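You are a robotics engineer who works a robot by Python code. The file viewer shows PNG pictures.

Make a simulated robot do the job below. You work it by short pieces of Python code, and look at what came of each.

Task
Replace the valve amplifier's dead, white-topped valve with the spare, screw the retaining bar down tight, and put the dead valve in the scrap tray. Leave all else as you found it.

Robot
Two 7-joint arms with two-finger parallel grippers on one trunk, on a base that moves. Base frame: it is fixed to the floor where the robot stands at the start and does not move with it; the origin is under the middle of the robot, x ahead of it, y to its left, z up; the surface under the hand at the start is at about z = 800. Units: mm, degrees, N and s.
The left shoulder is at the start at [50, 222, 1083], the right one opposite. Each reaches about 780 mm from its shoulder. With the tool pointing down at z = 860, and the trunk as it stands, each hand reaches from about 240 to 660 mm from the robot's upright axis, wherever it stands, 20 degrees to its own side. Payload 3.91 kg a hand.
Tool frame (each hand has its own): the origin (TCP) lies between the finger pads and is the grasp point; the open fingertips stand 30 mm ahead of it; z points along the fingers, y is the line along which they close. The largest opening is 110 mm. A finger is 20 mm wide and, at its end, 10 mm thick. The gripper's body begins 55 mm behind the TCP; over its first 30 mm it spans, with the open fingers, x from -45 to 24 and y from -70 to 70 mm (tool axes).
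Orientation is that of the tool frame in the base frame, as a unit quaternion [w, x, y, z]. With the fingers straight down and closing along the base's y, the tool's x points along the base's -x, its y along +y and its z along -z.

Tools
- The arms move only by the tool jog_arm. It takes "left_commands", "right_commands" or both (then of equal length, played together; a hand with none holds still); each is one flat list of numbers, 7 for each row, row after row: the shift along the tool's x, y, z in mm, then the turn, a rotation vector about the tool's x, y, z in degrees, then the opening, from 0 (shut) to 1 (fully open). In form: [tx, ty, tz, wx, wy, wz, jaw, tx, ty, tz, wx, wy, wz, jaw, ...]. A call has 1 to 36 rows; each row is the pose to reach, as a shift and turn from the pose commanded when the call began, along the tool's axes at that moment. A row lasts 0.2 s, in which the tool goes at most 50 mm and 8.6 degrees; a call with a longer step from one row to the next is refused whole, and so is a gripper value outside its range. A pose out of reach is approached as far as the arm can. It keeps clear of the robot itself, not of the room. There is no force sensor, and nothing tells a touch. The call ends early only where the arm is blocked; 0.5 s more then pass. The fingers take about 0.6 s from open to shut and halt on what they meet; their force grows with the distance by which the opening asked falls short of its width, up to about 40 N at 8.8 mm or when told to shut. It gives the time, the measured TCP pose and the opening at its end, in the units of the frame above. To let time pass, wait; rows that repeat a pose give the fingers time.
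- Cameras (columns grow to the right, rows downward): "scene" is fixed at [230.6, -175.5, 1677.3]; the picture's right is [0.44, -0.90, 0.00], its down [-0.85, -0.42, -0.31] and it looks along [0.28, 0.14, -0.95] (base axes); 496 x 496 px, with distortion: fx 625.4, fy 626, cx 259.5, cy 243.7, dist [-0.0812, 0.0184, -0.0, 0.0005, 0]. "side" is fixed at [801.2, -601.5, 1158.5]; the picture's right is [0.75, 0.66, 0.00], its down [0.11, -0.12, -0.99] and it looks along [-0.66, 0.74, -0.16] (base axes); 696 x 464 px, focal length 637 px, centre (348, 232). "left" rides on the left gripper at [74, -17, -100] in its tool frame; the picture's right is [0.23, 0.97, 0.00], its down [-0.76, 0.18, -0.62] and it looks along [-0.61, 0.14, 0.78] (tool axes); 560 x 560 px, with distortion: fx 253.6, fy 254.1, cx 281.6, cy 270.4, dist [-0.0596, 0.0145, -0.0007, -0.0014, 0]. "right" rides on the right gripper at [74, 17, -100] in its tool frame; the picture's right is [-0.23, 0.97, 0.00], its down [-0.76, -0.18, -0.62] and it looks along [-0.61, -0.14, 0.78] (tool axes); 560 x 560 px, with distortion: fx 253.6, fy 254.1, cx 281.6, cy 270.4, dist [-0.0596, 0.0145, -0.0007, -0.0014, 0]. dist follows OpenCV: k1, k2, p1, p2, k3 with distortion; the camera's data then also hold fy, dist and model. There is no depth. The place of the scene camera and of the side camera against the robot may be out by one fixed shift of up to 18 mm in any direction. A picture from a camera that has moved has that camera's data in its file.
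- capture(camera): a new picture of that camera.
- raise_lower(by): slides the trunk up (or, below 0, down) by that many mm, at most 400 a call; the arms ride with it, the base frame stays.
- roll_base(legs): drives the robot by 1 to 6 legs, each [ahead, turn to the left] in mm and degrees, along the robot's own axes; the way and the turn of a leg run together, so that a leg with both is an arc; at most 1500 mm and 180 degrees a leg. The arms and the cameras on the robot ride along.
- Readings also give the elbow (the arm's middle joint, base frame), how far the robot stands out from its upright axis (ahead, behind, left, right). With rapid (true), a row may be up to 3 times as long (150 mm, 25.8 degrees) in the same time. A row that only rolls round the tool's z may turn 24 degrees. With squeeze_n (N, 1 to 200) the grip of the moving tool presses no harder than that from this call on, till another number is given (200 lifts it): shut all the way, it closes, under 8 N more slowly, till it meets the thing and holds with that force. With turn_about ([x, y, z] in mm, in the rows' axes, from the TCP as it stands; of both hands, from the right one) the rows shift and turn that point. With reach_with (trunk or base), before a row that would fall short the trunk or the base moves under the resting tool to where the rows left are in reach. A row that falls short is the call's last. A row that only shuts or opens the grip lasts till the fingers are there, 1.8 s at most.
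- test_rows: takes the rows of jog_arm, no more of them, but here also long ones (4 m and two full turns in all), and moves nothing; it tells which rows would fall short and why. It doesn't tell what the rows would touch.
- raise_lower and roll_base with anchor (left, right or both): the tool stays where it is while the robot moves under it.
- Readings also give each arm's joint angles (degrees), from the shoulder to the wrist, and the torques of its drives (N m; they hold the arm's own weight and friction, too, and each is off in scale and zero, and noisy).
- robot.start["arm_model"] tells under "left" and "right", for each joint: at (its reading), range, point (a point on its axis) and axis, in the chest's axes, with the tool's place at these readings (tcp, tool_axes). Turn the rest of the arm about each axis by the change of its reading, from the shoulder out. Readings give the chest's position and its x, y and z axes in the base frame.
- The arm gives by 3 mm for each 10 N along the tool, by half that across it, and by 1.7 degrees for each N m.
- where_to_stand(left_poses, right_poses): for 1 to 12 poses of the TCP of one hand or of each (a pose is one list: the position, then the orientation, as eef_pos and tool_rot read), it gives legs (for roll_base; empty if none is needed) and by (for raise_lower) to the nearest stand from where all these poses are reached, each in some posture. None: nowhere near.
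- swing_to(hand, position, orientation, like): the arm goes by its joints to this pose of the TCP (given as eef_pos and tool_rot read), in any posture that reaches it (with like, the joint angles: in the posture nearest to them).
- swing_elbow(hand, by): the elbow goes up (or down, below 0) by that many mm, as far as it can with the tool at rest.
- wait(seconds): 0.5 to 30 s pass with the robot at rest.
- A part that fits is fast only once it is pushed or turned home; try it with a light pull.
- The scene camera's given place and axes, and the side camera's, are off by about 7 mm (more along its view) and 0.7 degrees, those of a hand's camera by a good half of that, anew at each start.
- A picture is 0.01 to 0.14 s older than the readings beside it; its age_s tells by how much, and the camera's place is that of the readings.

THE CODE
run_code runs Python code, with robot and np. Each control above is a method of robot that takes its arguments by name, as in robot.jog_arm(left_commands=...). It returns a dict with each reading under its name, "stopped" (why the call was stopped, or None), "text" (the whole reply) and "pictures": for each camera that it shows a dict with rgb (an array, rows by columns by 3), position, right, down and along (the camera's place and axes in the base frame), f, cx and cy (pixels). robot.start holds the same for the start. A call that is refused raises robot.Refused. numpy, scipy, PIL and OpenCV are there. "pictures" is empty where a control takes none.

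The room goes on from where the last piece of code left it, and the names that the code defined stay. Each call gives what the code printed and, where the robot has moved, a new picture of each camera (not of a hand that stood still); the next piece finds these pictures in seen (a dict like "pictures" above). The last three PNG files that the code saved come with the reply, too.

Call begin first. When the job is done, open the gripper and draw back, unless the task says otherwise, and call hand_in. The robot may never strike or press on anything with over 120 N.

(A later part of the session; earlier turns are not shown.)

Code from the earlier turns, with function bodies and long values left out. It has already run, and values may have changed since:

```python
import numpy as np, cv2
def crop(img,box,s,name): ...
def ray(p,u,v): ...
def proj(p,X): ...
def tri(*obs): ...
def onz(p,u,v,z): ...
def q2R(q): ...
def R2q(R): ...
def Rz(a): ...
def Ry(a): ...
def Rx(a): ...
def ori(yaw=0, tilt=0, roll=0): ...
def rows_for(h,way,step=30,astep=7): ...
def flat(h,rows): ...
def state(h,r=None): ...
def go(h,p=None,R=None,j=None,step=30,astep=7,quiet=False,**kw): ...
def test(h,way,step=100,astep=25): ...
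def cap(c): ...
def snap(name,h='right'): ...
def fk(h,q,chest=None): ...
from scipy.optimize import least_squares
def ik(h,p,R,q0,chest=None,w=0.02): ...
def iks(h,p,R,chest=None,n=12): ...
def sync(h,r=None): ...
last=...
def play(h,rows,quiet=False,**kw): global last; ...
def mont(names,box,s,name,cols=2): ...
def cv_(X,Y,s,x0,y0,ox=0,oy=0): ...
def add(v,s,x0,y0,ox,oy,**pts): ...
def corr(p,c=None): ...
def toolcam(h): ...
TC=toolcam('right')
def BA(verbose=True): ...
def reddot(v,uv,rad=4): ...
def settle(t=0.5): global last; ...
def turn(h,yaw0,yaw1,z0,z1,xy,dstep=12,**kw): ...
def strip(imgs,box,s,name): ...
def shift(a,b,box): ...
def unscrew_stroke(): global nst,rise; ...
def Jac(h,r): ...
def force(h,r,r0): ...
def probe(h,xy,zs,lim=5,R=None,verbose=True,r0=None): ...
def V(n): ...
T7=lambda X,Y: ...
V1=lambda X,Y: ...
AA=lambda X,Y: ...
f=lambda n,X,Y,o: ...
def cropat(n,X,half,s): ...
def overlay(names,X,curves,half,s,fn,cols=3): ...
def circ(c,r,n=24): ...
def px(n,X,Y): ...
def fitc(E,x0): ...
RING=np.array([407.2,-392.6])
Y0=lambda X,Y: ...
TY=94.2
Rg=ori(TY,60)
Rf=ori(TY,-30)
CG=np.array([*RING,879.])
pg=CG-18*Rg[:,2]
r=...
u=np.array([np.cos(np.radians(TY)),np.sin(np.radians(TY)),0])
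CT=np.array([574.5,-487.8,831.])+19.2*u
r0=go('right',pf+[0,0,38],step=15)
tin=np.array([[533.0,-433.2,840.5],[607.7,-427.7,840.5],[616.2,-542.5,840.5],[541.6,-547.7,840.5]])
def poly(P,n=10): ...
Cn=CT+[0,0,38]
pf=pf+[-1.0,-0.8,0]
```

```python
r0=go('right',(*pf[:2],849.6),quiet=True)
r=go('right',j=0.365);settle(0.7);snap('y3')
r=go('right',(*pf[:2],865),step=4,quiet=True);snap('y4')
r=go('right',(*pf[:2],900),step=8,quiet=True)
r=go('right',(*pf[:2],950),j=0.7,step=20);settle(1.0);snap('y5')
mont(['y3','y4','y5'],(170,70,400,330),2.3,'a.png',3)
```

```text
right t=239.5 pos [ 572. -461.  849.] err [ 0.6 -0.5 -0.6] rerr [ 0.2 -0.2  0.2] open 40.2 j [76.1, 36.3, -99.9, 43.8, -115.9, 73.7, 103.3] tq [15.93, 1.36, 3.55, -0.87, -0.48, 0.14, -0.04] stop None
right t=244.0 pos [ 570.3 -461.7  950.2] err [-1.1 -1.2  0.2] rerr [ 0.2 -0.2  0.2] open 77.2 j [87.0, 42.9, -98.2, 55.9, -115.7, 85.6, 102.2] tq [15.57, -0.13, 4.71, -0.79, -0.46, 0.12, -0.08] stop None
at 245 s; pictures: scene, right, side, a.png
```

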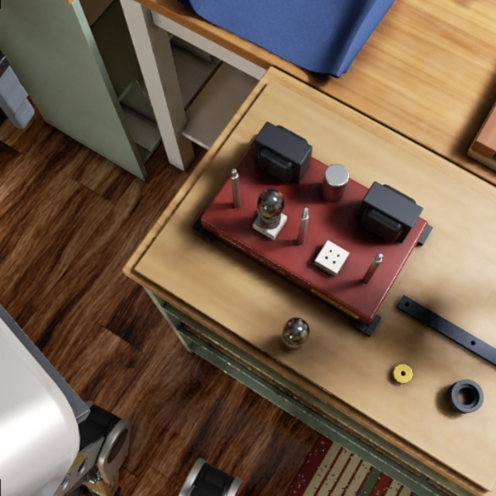

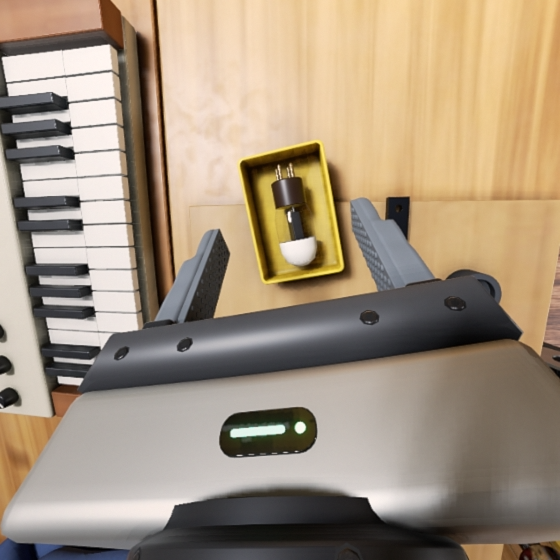

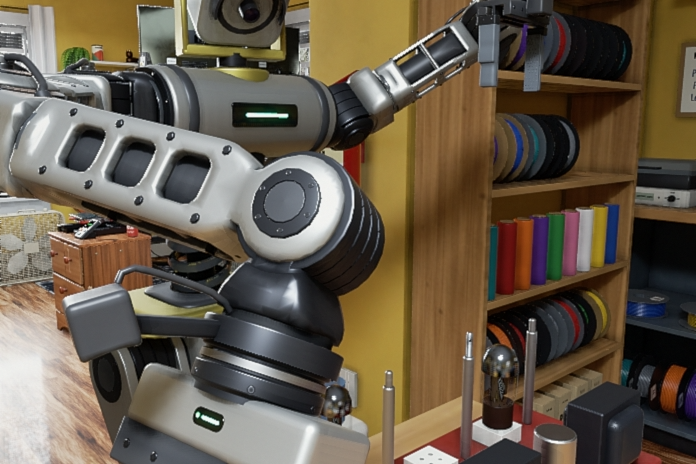

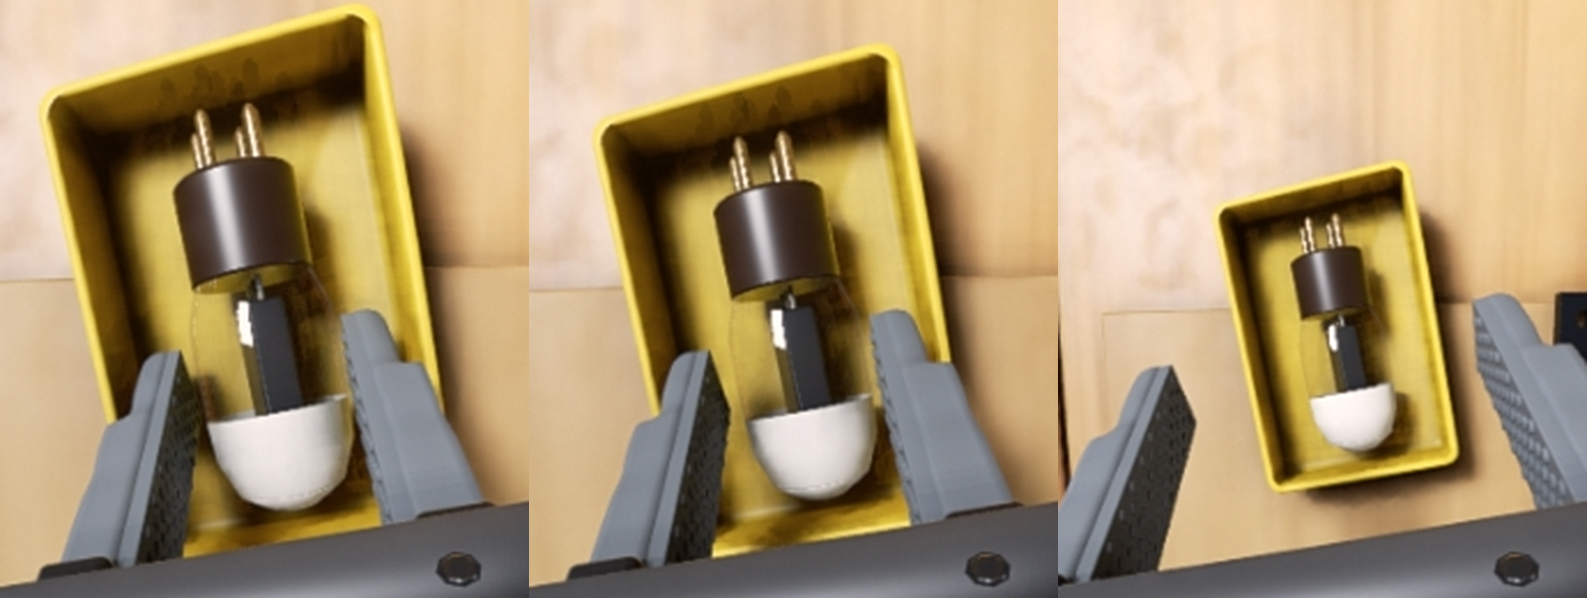

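```python
PF=np.array([*pf[:2],849.6]);C2=PF+18*Rf[:,2]+[0,0,0.7]-1.3*u
Rf2=ori(TY,-25.7);p2=C2-19*Rf2[:,2]
go('right',p2+[0,0,45],Rf2,j=0.375,step=15,quiet=True);snap('y6')
d2=-(u*np.cos(np.radians(4.3))+np.array([0,0,np.sin(np.radians(4.3))]))
def ringpts(c,ax,r,n=24):
    a=np.cross(ax,[0.3,0.2,1]);a/=np.linalg.norm(a);b=np.cross(ax,a);t=np.linspace(0,2*np.pi,n,endpoint=False)
    return c+r*(np.outer(np.cos(t),a)+np.outer(np.sin(t),b))
def valve(C,d,top=32):
    T=C-top*d
    return [np.array([T]),ringpts(T+82.4*d,d,15),ringpts(T+58*d,d,15),ringpts(T+25*d,d,18)]
overlay(['y6'],CT,valve(C2,d2),90,5,'a.png',1)
overlay(['y2'],CT,valve(PF+18*Rf[:,2],-u),110,4,'b.png',1)
```

```text
at 246 s; pictures: scene, right, side, a.png, b.png
```

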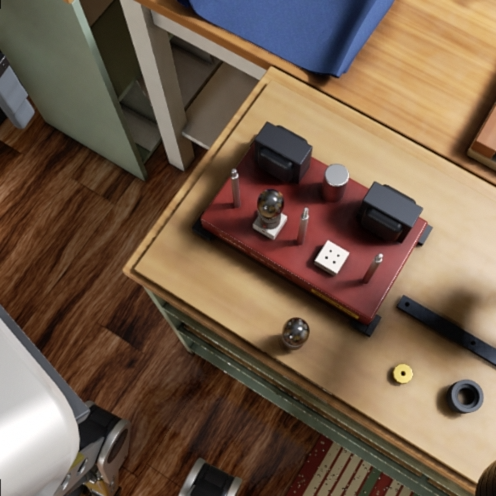

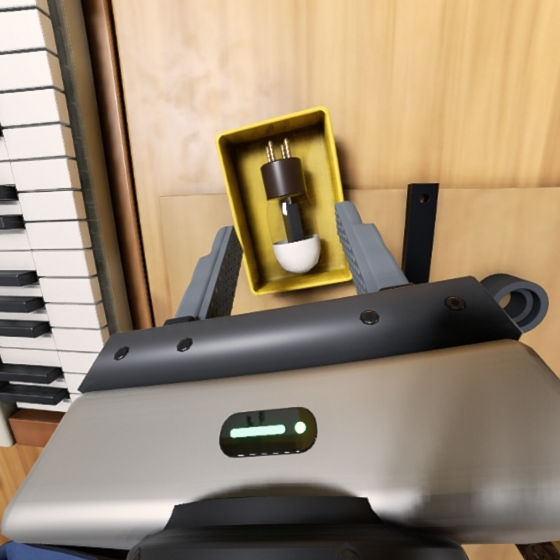

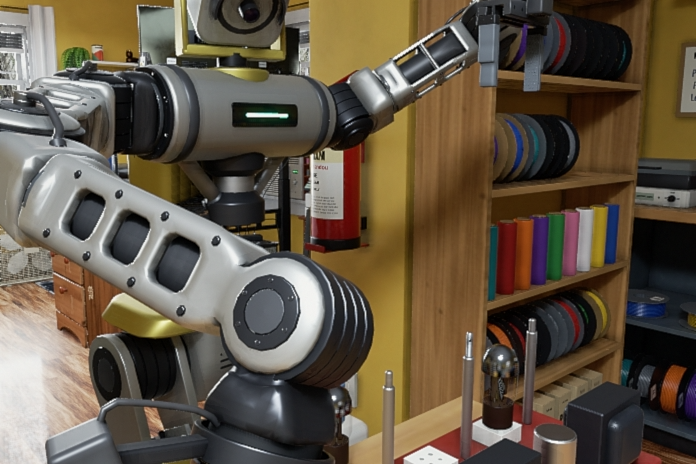

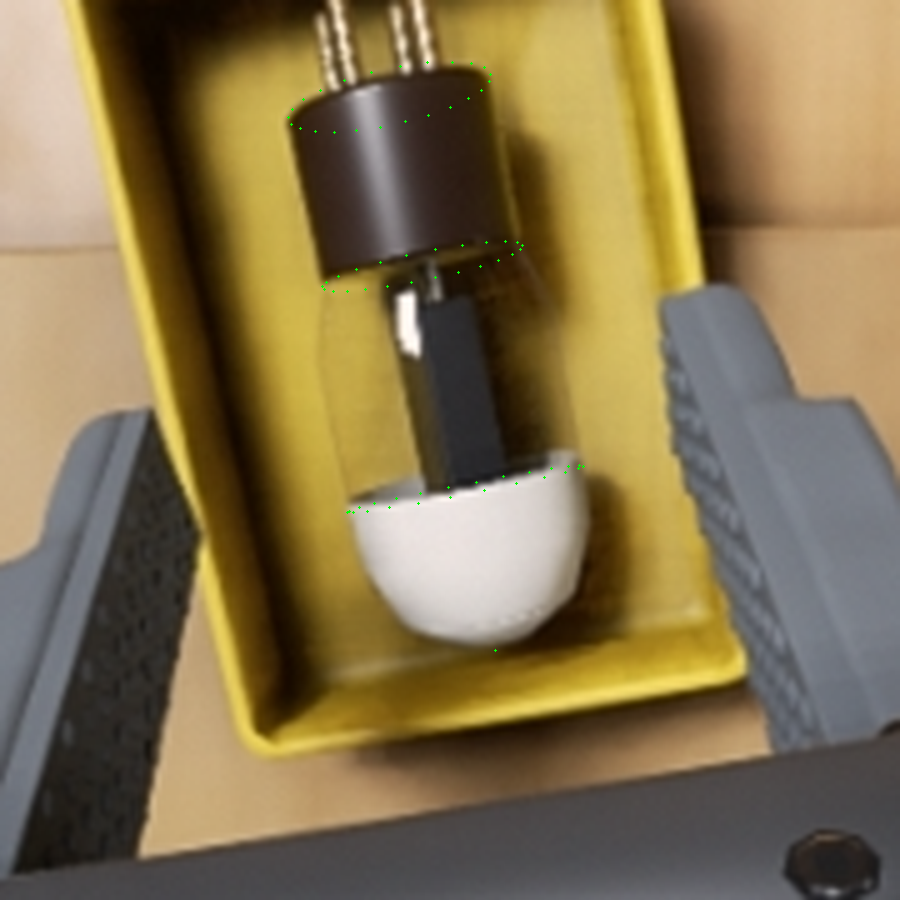

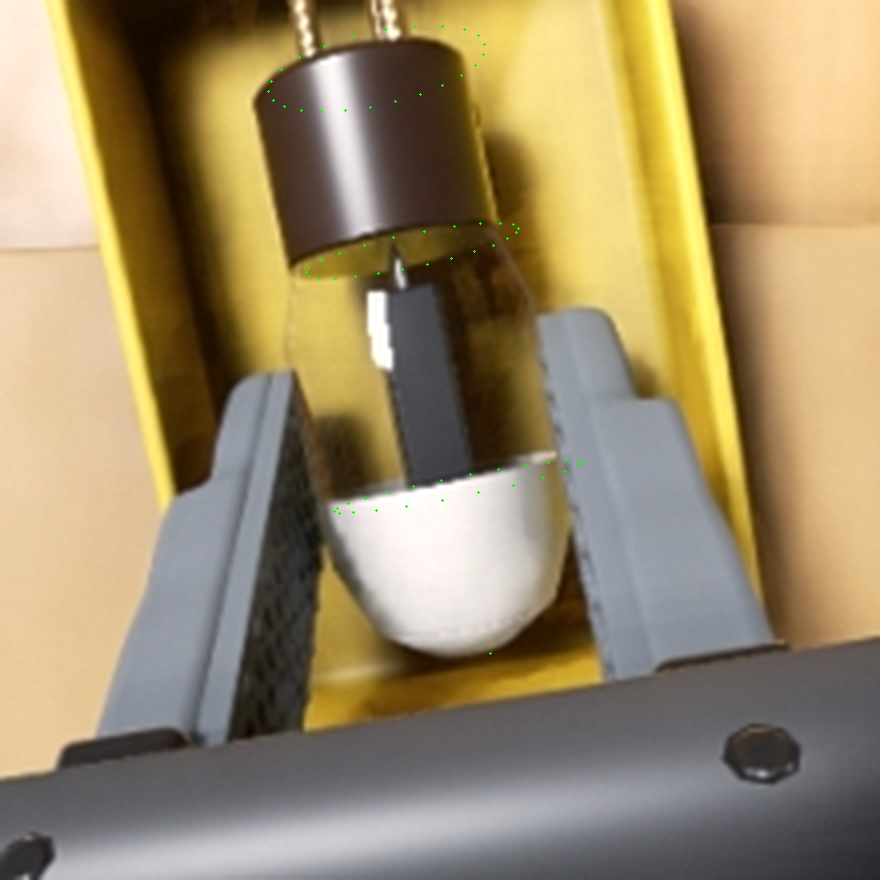

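```python
p2=p2+[-0.6,0,0]
settle(1.0);print(state('right'))
assert last['right_opening']<43
r0=go('right',p2+[0,0,25],step=10,quiet=True)
zt,F=probe('right',p2[:2],[p2[2]+15,p2[2]+8,p2[2]+3,p2[2]+0.5],lim=2.5,r0=r0);snap('y7')
assert zt is None
p2=p2+[0,0,0.5]
r=go('right',j=0.0,squeeze_n=15);snap('y8')
r=go('right',p2+[0,0,15],step=5,quiet=True);print(force('right',r,r0).round(1))
r=go('right',p2+[0,0,100],step=15);snap('y9')
mont(['y7','y8','y9','g3'],(210,100,360,320),2.7,'a.png',4)
```

```text
right t=248.0 pos [ 572.2 -462.6  896.1] err [ 0.6 -0.1 -0.7] rerr [-0.2  0.   0. ] open 41.1 j [80.8, 40.4, -96.7, 48.4, -113.1, 78.9, 99.6] tq [15.91, 0.82, 4.07, -0.59, -0.43, 0.08, -0.05] stop None
866.8 [ 572.2 -461.6  865.5] [-0.6  1.1  1.7] 41.1
859.8 [ 570.6 -463.1  859.5] [-0.8  0.8  2.1] 41.1
854.8 [ 570.3 -462.6  856.1] [-0.6  0.8  1.5] 41.1
852.3 [ 570.  -462.6  852.8] [0.2 0.6 0.8] 41.1
right t=252.7 pos [ 570.  -462.7  852.8] err [-1.  -0.2  0.5] rerr [-0.2  0.   0. ] open 35.0 j [75.9, 37.4, -96.9, 43.1, -113.4, 73.8, 99.7] tq [15.92, 1.64, 3.6, -0.52, -0.41, 0.08, -0.05] stop None
[-0.2  0.3  0.7]
right t=255.5 pos [ 570.6 -463.3  952.7] err [-0.4 -0.8  0.4] rerr [-0.1  0.1  0.3] open 35.0 j [86.6, 43.4, -95.2, 53.7, -113.2, 85.7, 98.5] tq [16.3, 0.76, 4.62, -0.2, -0.57, 0.18, -0.01] stop None
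at 255 s; pictures: scene, right, side, a.png
```

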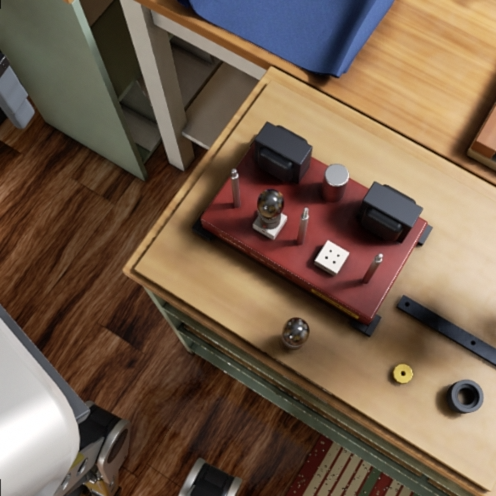

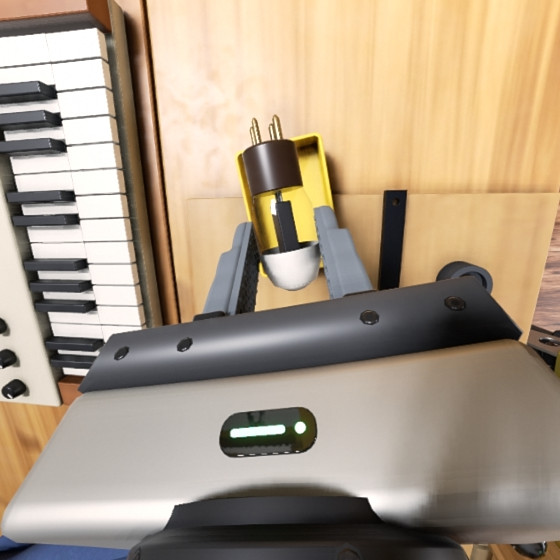

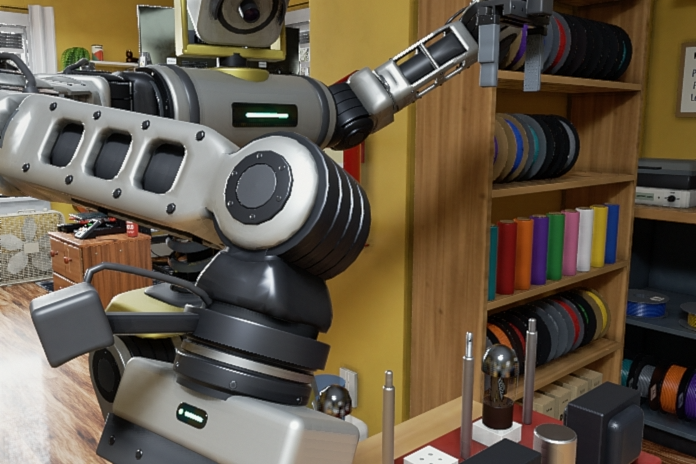

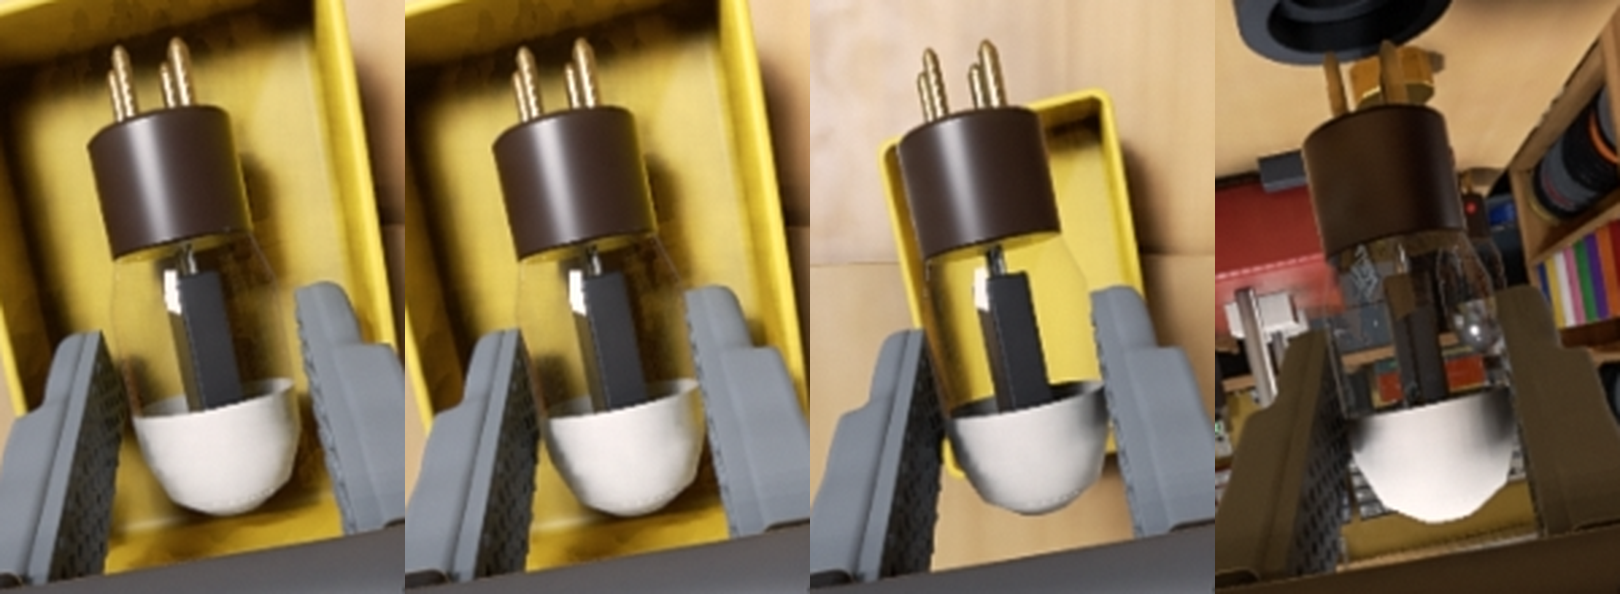

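```python
go('right',pg+[0,0,150],Rg,step=20,astep=6);settle();snap('g4');sd=cap('side')
print(proj(sd,[CG+[0,0,150+32],CG+[0,0,150-64]]))
u0,v0=proj(sd,CG+[0,0,135])[0].astype(int)
crop(sd['rgb'],(u0-70,v0-100,u0+70,v0+90),5,'a.png');print(u0-70,v0-100)
mont(['g4','g3'],(220,100,340,310),5,'b.png',2)
```

```text
right t=259.0 pos [ 408.1 -408.  1039.3] err [-0.2  0.1  1.3] rerr [ 0.  -0.2 -0. ] open 35.0 j [71.0, 75.5, -73.2, 66.7, -34.9, 99.8, 80.0] tq [10.19, 3.13, 6.1, -0.04, 0.91, 0.25, 0.0] stop None
[[116.26774594 272.89693132]
 [124.5048755  407.38492091]]
50 239
at 260 s; pictures: scene, right, side, a.png, b.png
```

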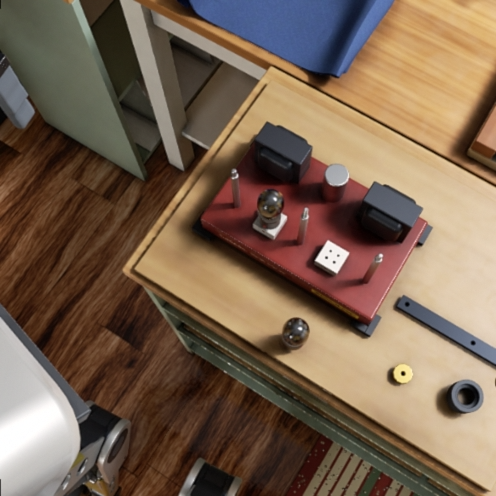

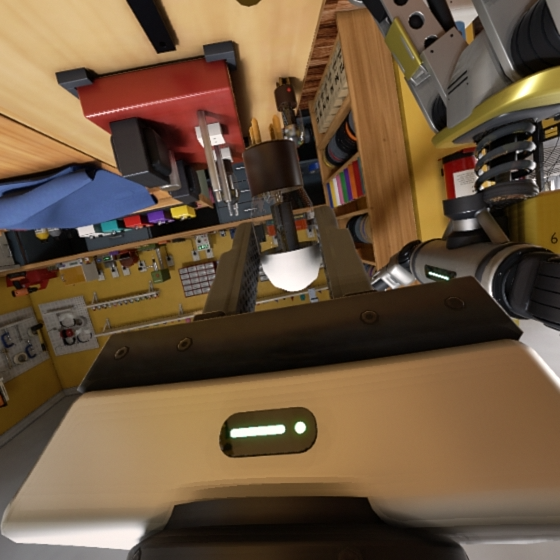

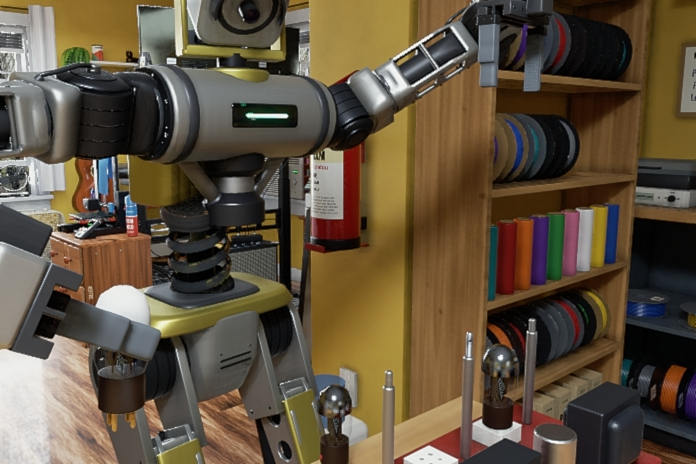

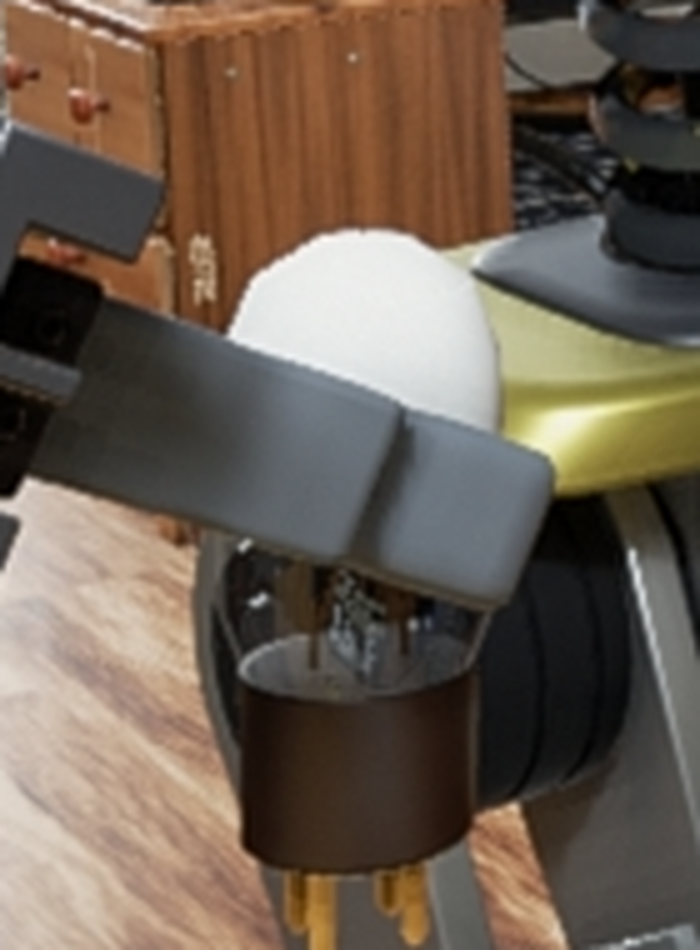

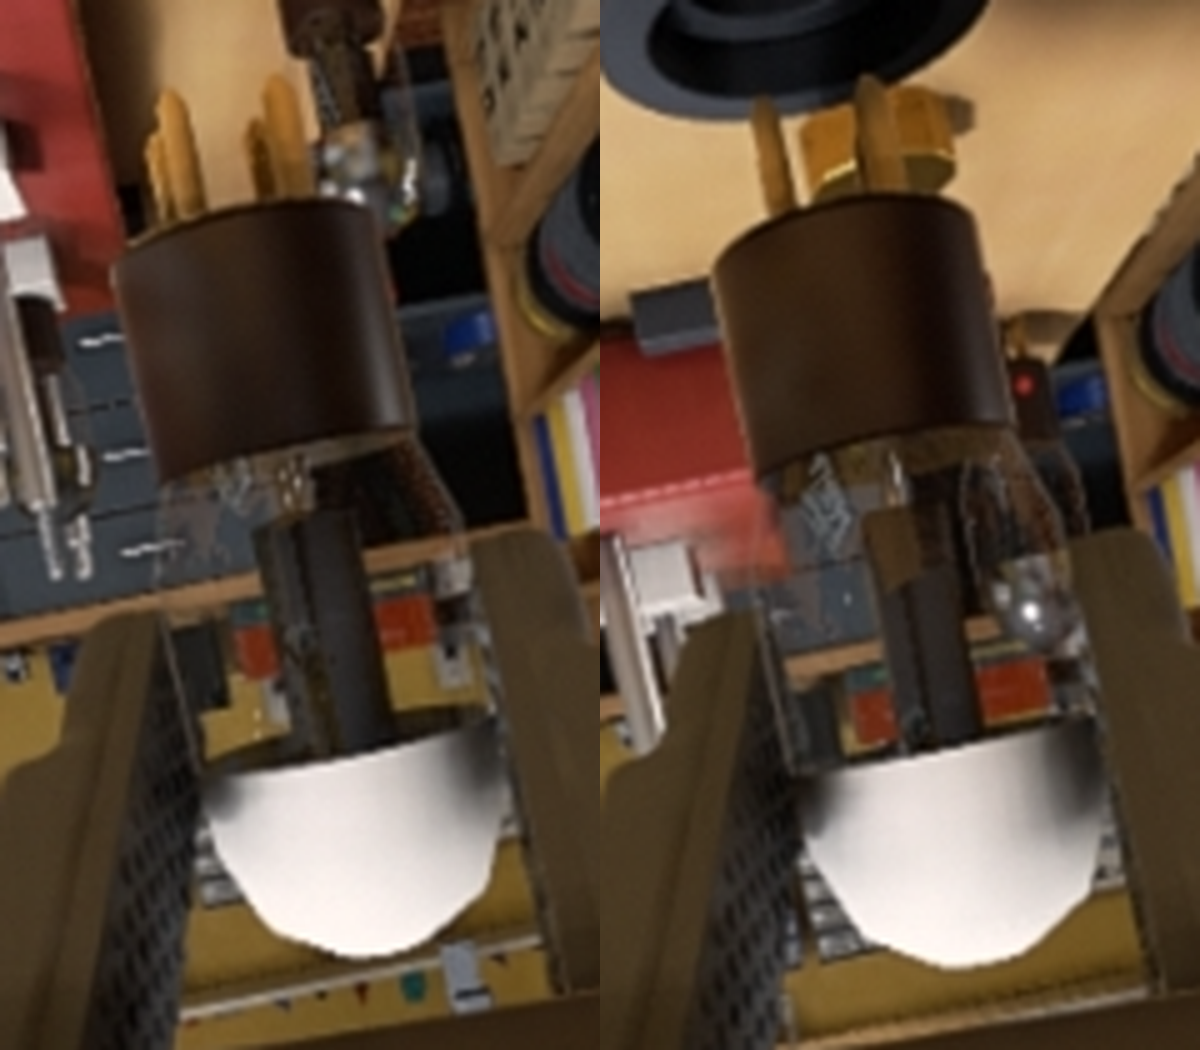

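```python
TCc=corr(TC)
def fitvalve(sil,arcs,x0):
    # tool frame; x=(Bx,By,Bz, pitch, lean); d points from top to pins
    def ax(x):
        p,l=np.radians(x[3]),np.radians(x[4]);return np.array([np.sin(p)*np.cos(l),np.sin(l),np.cos(p)*np.cos(l)])
    def f(x):
        B=x[:3];d=ax(x);res=[]
        for uv,rad in sil:
            o,r=ray(TCc,*uv);n=np.cross(r,d);res.append(abs((B-o)@n)/np.linalg.norm(n)-rad)
        for uv,hh,rad in arcs:
            c=proj(TCc,ringpts(B-hh*d,d,rad,720));res.append(np.min(np.linalg.norm(c-uv,axis=1))*0.5)
        return res
    s=least_squares(f,x0,diff_step=1e-3);return s.x.round(1),np.round(s.fun,1)
c=lambda X,Y,o=0:cv_(X,Y,5,220,100,o)
x0=[44,0.1,43,60,0.1]
f4=fitvalve([(c(114,280),15),(c(158,480),15),(c(374,225),15),(c(413,425),15),(c(204,800),18),(c(505,745),18)],[(c(240,203),0,15),(c(180,218),0,15),(c(300,194),0,15),(c(285,442),24.4,15),(c(355,755),56.4,18)],x0)
f3=fitvalve([(c(715,275,600),15),(c(755,480,600),15),(c(976,230,600),15),(c(1016,425,600),15),(c(798,795,600),18),(c(1110,735,600),18)],[(c(840,198,600),0,15),(c(780,214,600),0,15),(c(905,191,600),0,15),(c(885,433,600),24.4,15),(c(955,746,600),56.4,18)],x0)
print(f4,f3,Rg.T@(np.array([*RING,828.6])-pg),sep='\n')
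```

```text
(array([42.6, -0.8, 46.5, 60.3, -0.7]), array([-0.2, -0.1, -0.1, -0.3, -0.1, -0. ,  0.1,  0.1,  0. ,  0.4,  0.3]))
(array([41.5, -0.9, 47.6, 54.8, -1.3]), array([-0.2,  0.3,  0.1, -0.1,  0. ,  0.1,  0.1,  0.1,  0. ,  0.1,  0.1]))
[4.36476804e+01 9.02436746e-15 4.32000000e+01]
at 260 s; pictures: none, as the robot has not moved
```

```python
Rg2=ori(TY,65);Bt=np.array([44.7,0,42.1])
pg2=np.array([*RING,828.6])-Rg2@Bt;print(pg2)
go('right',pg2+[0,0,70],Rg2,step=20,quiet=True)
r0=go('right',pg2+[0,0,30],step=10,quiet=True);snap('g5')
zt,F=probe('right',pg2[:2],pg2[2]+np.array([23,19,15,11,9,7.5,6,4,2,1,0,-1,-2,-3]),lim=2.5,r0=r0);snap('g6')
mont(['g5','g6','g2'],(200,60,360,310),3.3,'a.png',3)
```

```text
[ 408.61089883 -411.81278622  886.9041869 ]
909.9 [ 408.6 -412.4  910.7] [ 0.3 -0.2 -0.3] 35.0
905.9 [ 408.7 -413.2  906.5] [ 0.2 -0.1 -0.5] 35.0
901.9 [ 409.5 -412.7  902.2] [ 0.8 -0.2 -0.2] 35.0
897.9 [ 408.7 -411.1  898.5] [ 0.3 -0.3 -0.3] 35.0
895.9 [ 408.8 -411.8  895.2] [ 0.1  0.7 -0.7] 35.0
894.4 [ 408.2 -411.2  896.1] [ 0.8 -0.2 -0.7] 35.0
892.9 [ 408.7 -411.4  891.1] [ 0.7  0.7 -1.9] 35.0
890.9 [ 408.5 -412.   890.8] [ 0.4 -0.  -0.1] 35.0
888.9 [ 409.4 -411.1  889.4] [ 0.2  0.7 -0.7] 35.0
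887.9 [ 409.3 -411.8  888.7] [ 0.8  0.2 -0.7] 35.0
886.9 [ 408.3 -411.5  886.9] [ 0.9 -0.2  1.3] 35.0
885.9 [ 408.3 -411.5  886.9] [-0.   0.3  2.7] 35.0
at 271 s; pictures: scene, right, side, a.png
```

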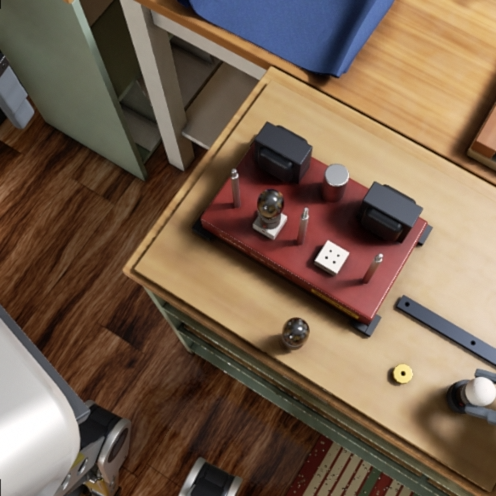

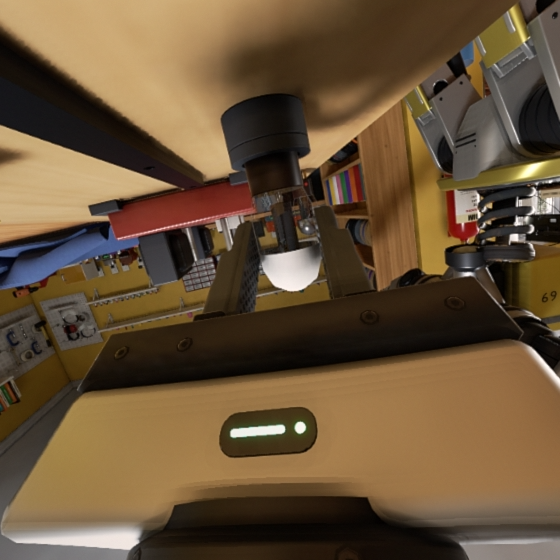

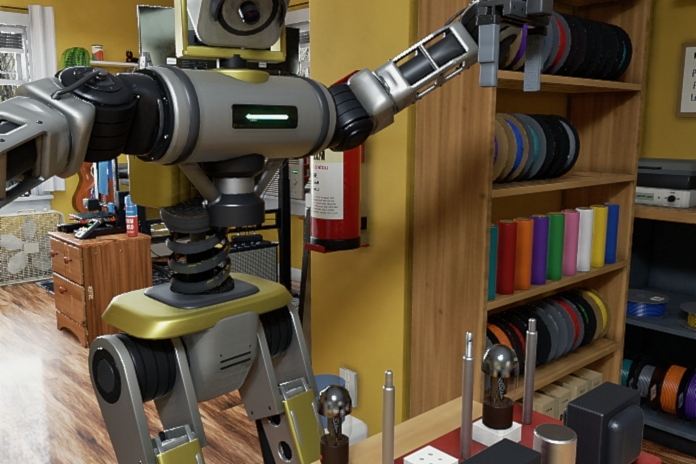

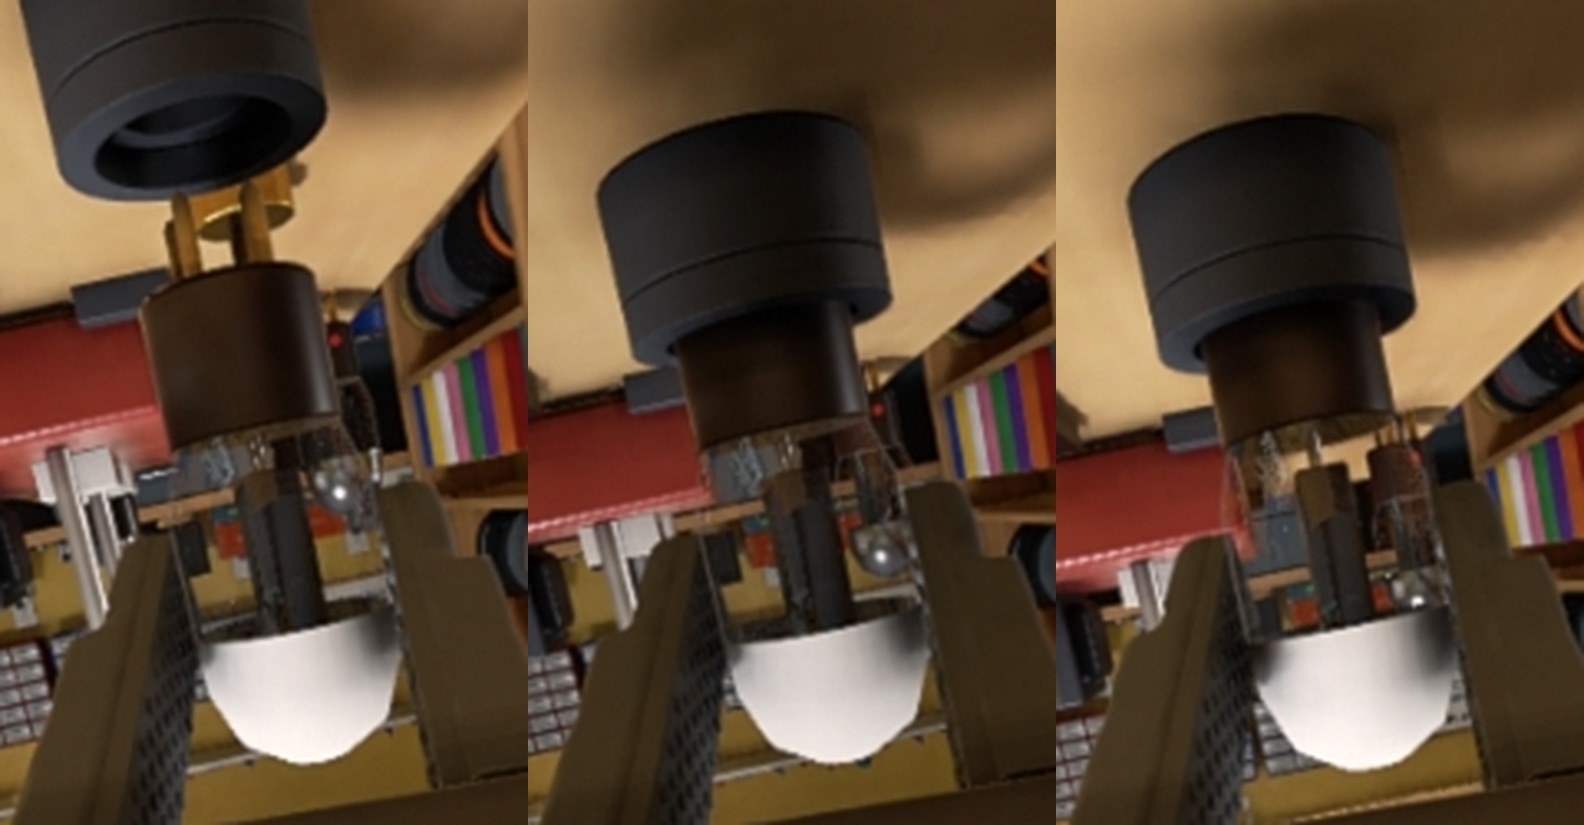

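```python
go('right',pg2,quiet=True)
go('right',j=0.55,quiet=True);settle()
go('right',pg2-55*Rg2[:,2],step=12,quiet=True);snap('g7')
go('right',pg2-55*Rg2[:,2]+[0,0,110],step=25,quiet=True)
go('right',(400,-330,1040),ori(90,0),quiet=True)
SP=np.array([374.,-150.])
go('right',(*SP,1030),ori(80,0),quiet=True)
go('right',(*SP,965),step=15);settle();snap('p0')
def vcurves(xy,zb):return [circ((*xy,zb),14.5),circ((*xy,zb+24.4),14.5),circ((*xy,zb+56.4),17.5),np.array([[*xy,zb+82.4]])]
overlay(['p0','s2','s1','A1','t6','g5'],(*SP,855),vcurves(SP,825),55,5,'a.png',3)
```

```text
right t=283.5 pos [ 374.1 -149.6  964.1] err [ 0.1  0.4 -0.9] rerr [-0.  -0.2  0. ] open 60.4 j [113.2, 39.3, -122.0, 118.8, -81.9, 67.1, 172.9] tq [11.26, -1.34, 5.44, -1.2, 0.12, 0.06, -0.1] stop None
at 284 s; pictures: scene, right, side, a.png
```

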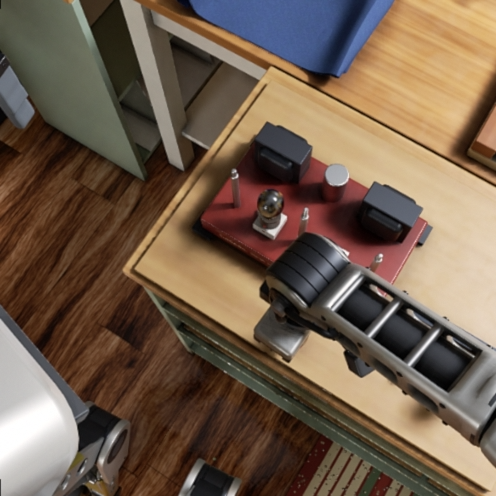

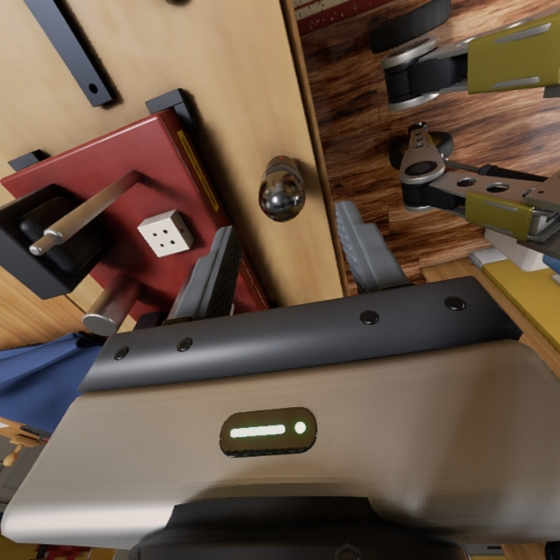

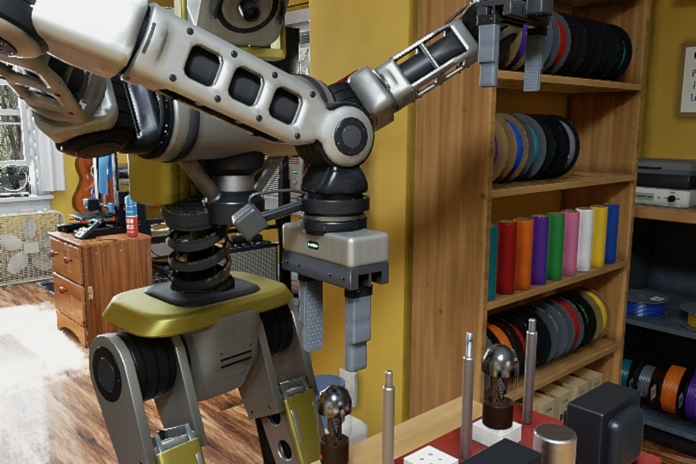

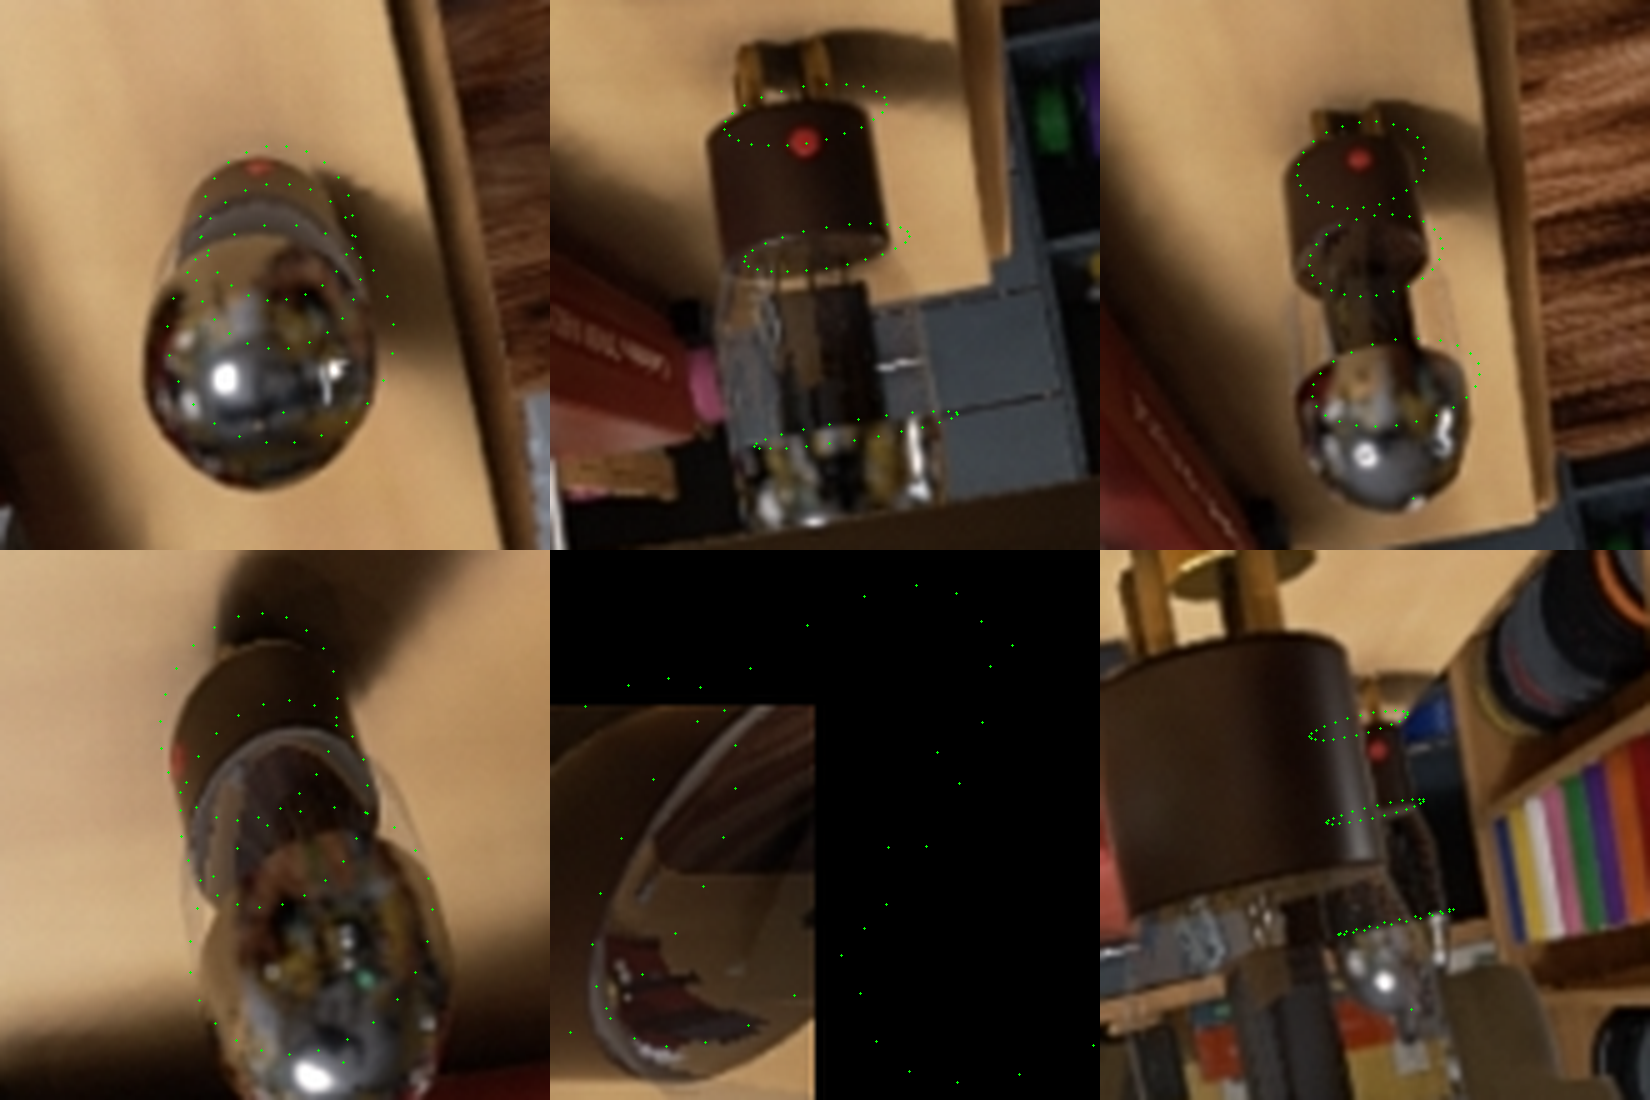

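```python
names=['p0','s2','s1','A1','t6','g5'];org={n:cropat(n,(*SP,855),55,5)[1] for n in names}
def px(n,X,Y):
    i=names.index(n);return cv_(X,Y,5,*org[n],550*(i%3),550*(i//3))
sil=[('s2',707,150,0),('s2',724,255,0),('s2',869,120,0),('s2',888,235,0),('s1',1284,185,0),('s1',1296,275,0),('s1',1412,165,0),('s1',1428,250,0),('A1',171,745,0),('A1',355,715,0),('p0',144,365,1),('p0',377,360,1),('s1',1297,410,1),('s1',1470,390,1)]
def f(x):
    out=[]
    for n,X,Y,k in sil:
        o,r=ray(V(n),*px(n,X,Y));nn=np.array([-r[1],r[0]]);out.append(abs((x[:2]-o[:2])@nn)/np.linalg.norm(nn)-x[2+k])
    return out
s=least_squares(f,[376,-150,15,18]);print(s.x.round(1),np.round(s.fun,1))
SP2=s.x[:2]
for n,X,Y in[('p0',259,167),('s2',804,142),('s1',1359,159)]:
    o,r=ray(V(n),*reddot(n,px(n,X,Y)));d=r[:2]/np.linalg.norm(r[:2]);w=o[:2]-SP2;b=w@d;t=-b-np.sqrt(b*b-w@w+14.9**2);q=w+t*d
    print(n,np.degrees(np.arctan2(q[1],q[0])).round(1),(o[2]+t*r[2]/np.linalg.norm(r[:2])).round(1))
go('right',(*SP2,965),ori(170),astep=15,quiet=True);settle();snap('p1')
go('right',(*SP2,965),ori(260),astep=15,quiet=True);settle();snap('p2')
go('right',(*SP2,965),ori(170),astep=15,quiet=True)
go('right',(*SP2,965),ori(85),astep=15);settle();snap('p3')
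overlay(['p1','p2','p3'],(*SP2,865),vcurves(SP2,827),50,5,'a.png',3)
```

```text
[ 377.8 -147.9   14.6   17.9] [ 0.4  0.1 -0.2 -0.3 -0.2 -0.2  0.1  0.3 -0.1  0.   0.1 -0.4 -0.1  0.5]
p0 -110.4 827.9
s2 -112.1 833.7
s1 -112.7 832.7
right t=291.4 pos [ 378.3 -148.   965.5] err [ 0.5 -0.1  0.5] rerr [-0.1  0.1 -0.4] open 60.4 j [113.0, 39.1, -121.4, 117.7, -81.0, 67.7, 167.2] tq [11.36, -1.39, 5.55, -1.07, 0.12, -0.04, -0.05] stop None
at 292 s; pictures: scene, right, side, a.png
```

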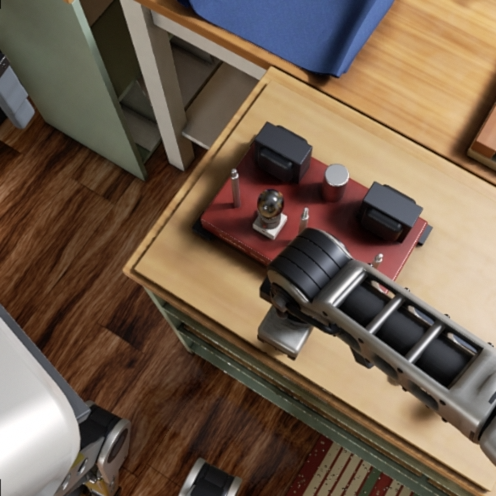

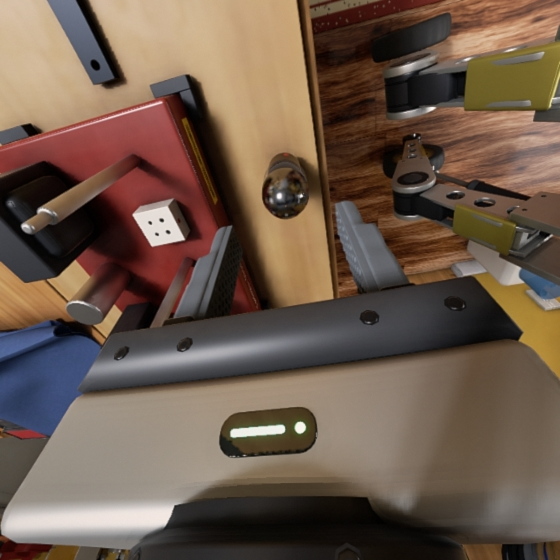

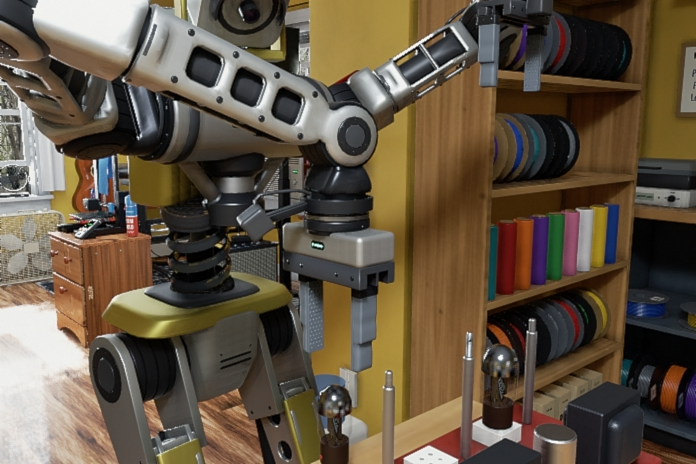

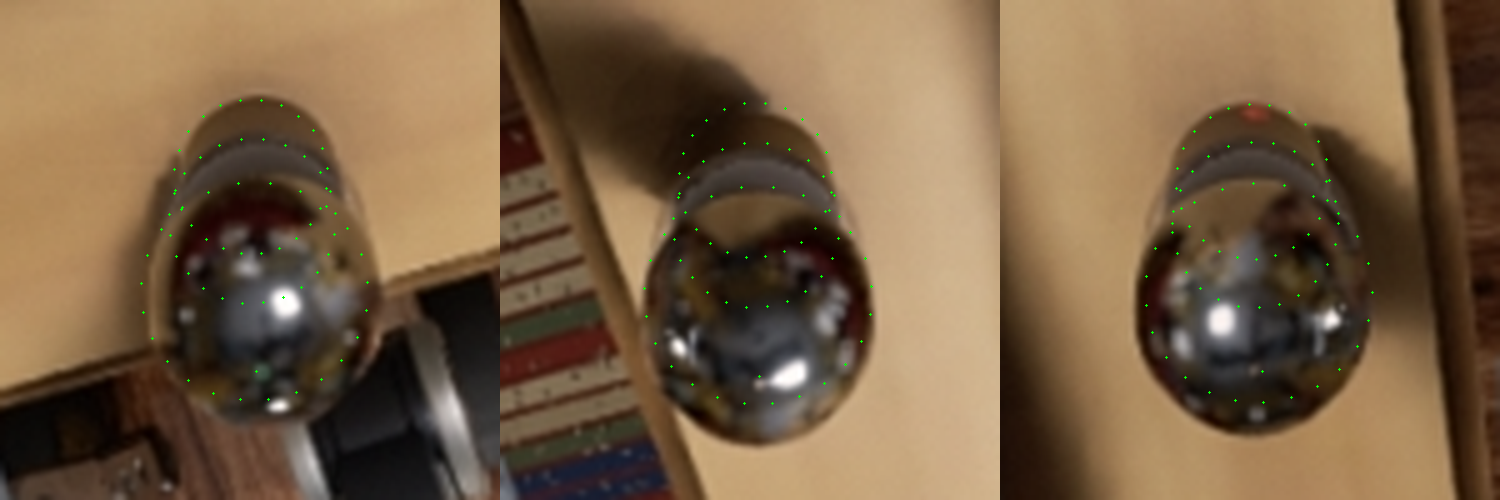

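```python
SP2=np.array([378.2,-149.0]);GY=84.
go('right',(*SP2,940),ori(GY),j=0.47,step=10,quiet=True);settle()
r0=go('right',(*SP2,888),step=8);settle();snap('p4');a=cap('side')['rgb']
mont(['p4','d3'],(225,150,355,310),6,'b.png',2);strip([a],(290,340,390,464),7,'a.png')
```

```text
right t=295.8 pos [ 377.2 -149.6  887.8] err [-1.  -0.6 -0.2] rerr [ 0.   0.2 -0.1] open 51.6 j [104.2, 35.8, -126.9, 114.5, -90.6, 59.5, 171.1] tq [12.23, -0.77, 5.23, -0.18, -0.05, -0.03, -0.01] stop None
at 296 s; pictures: scene, right, side, b.png, a.png
```

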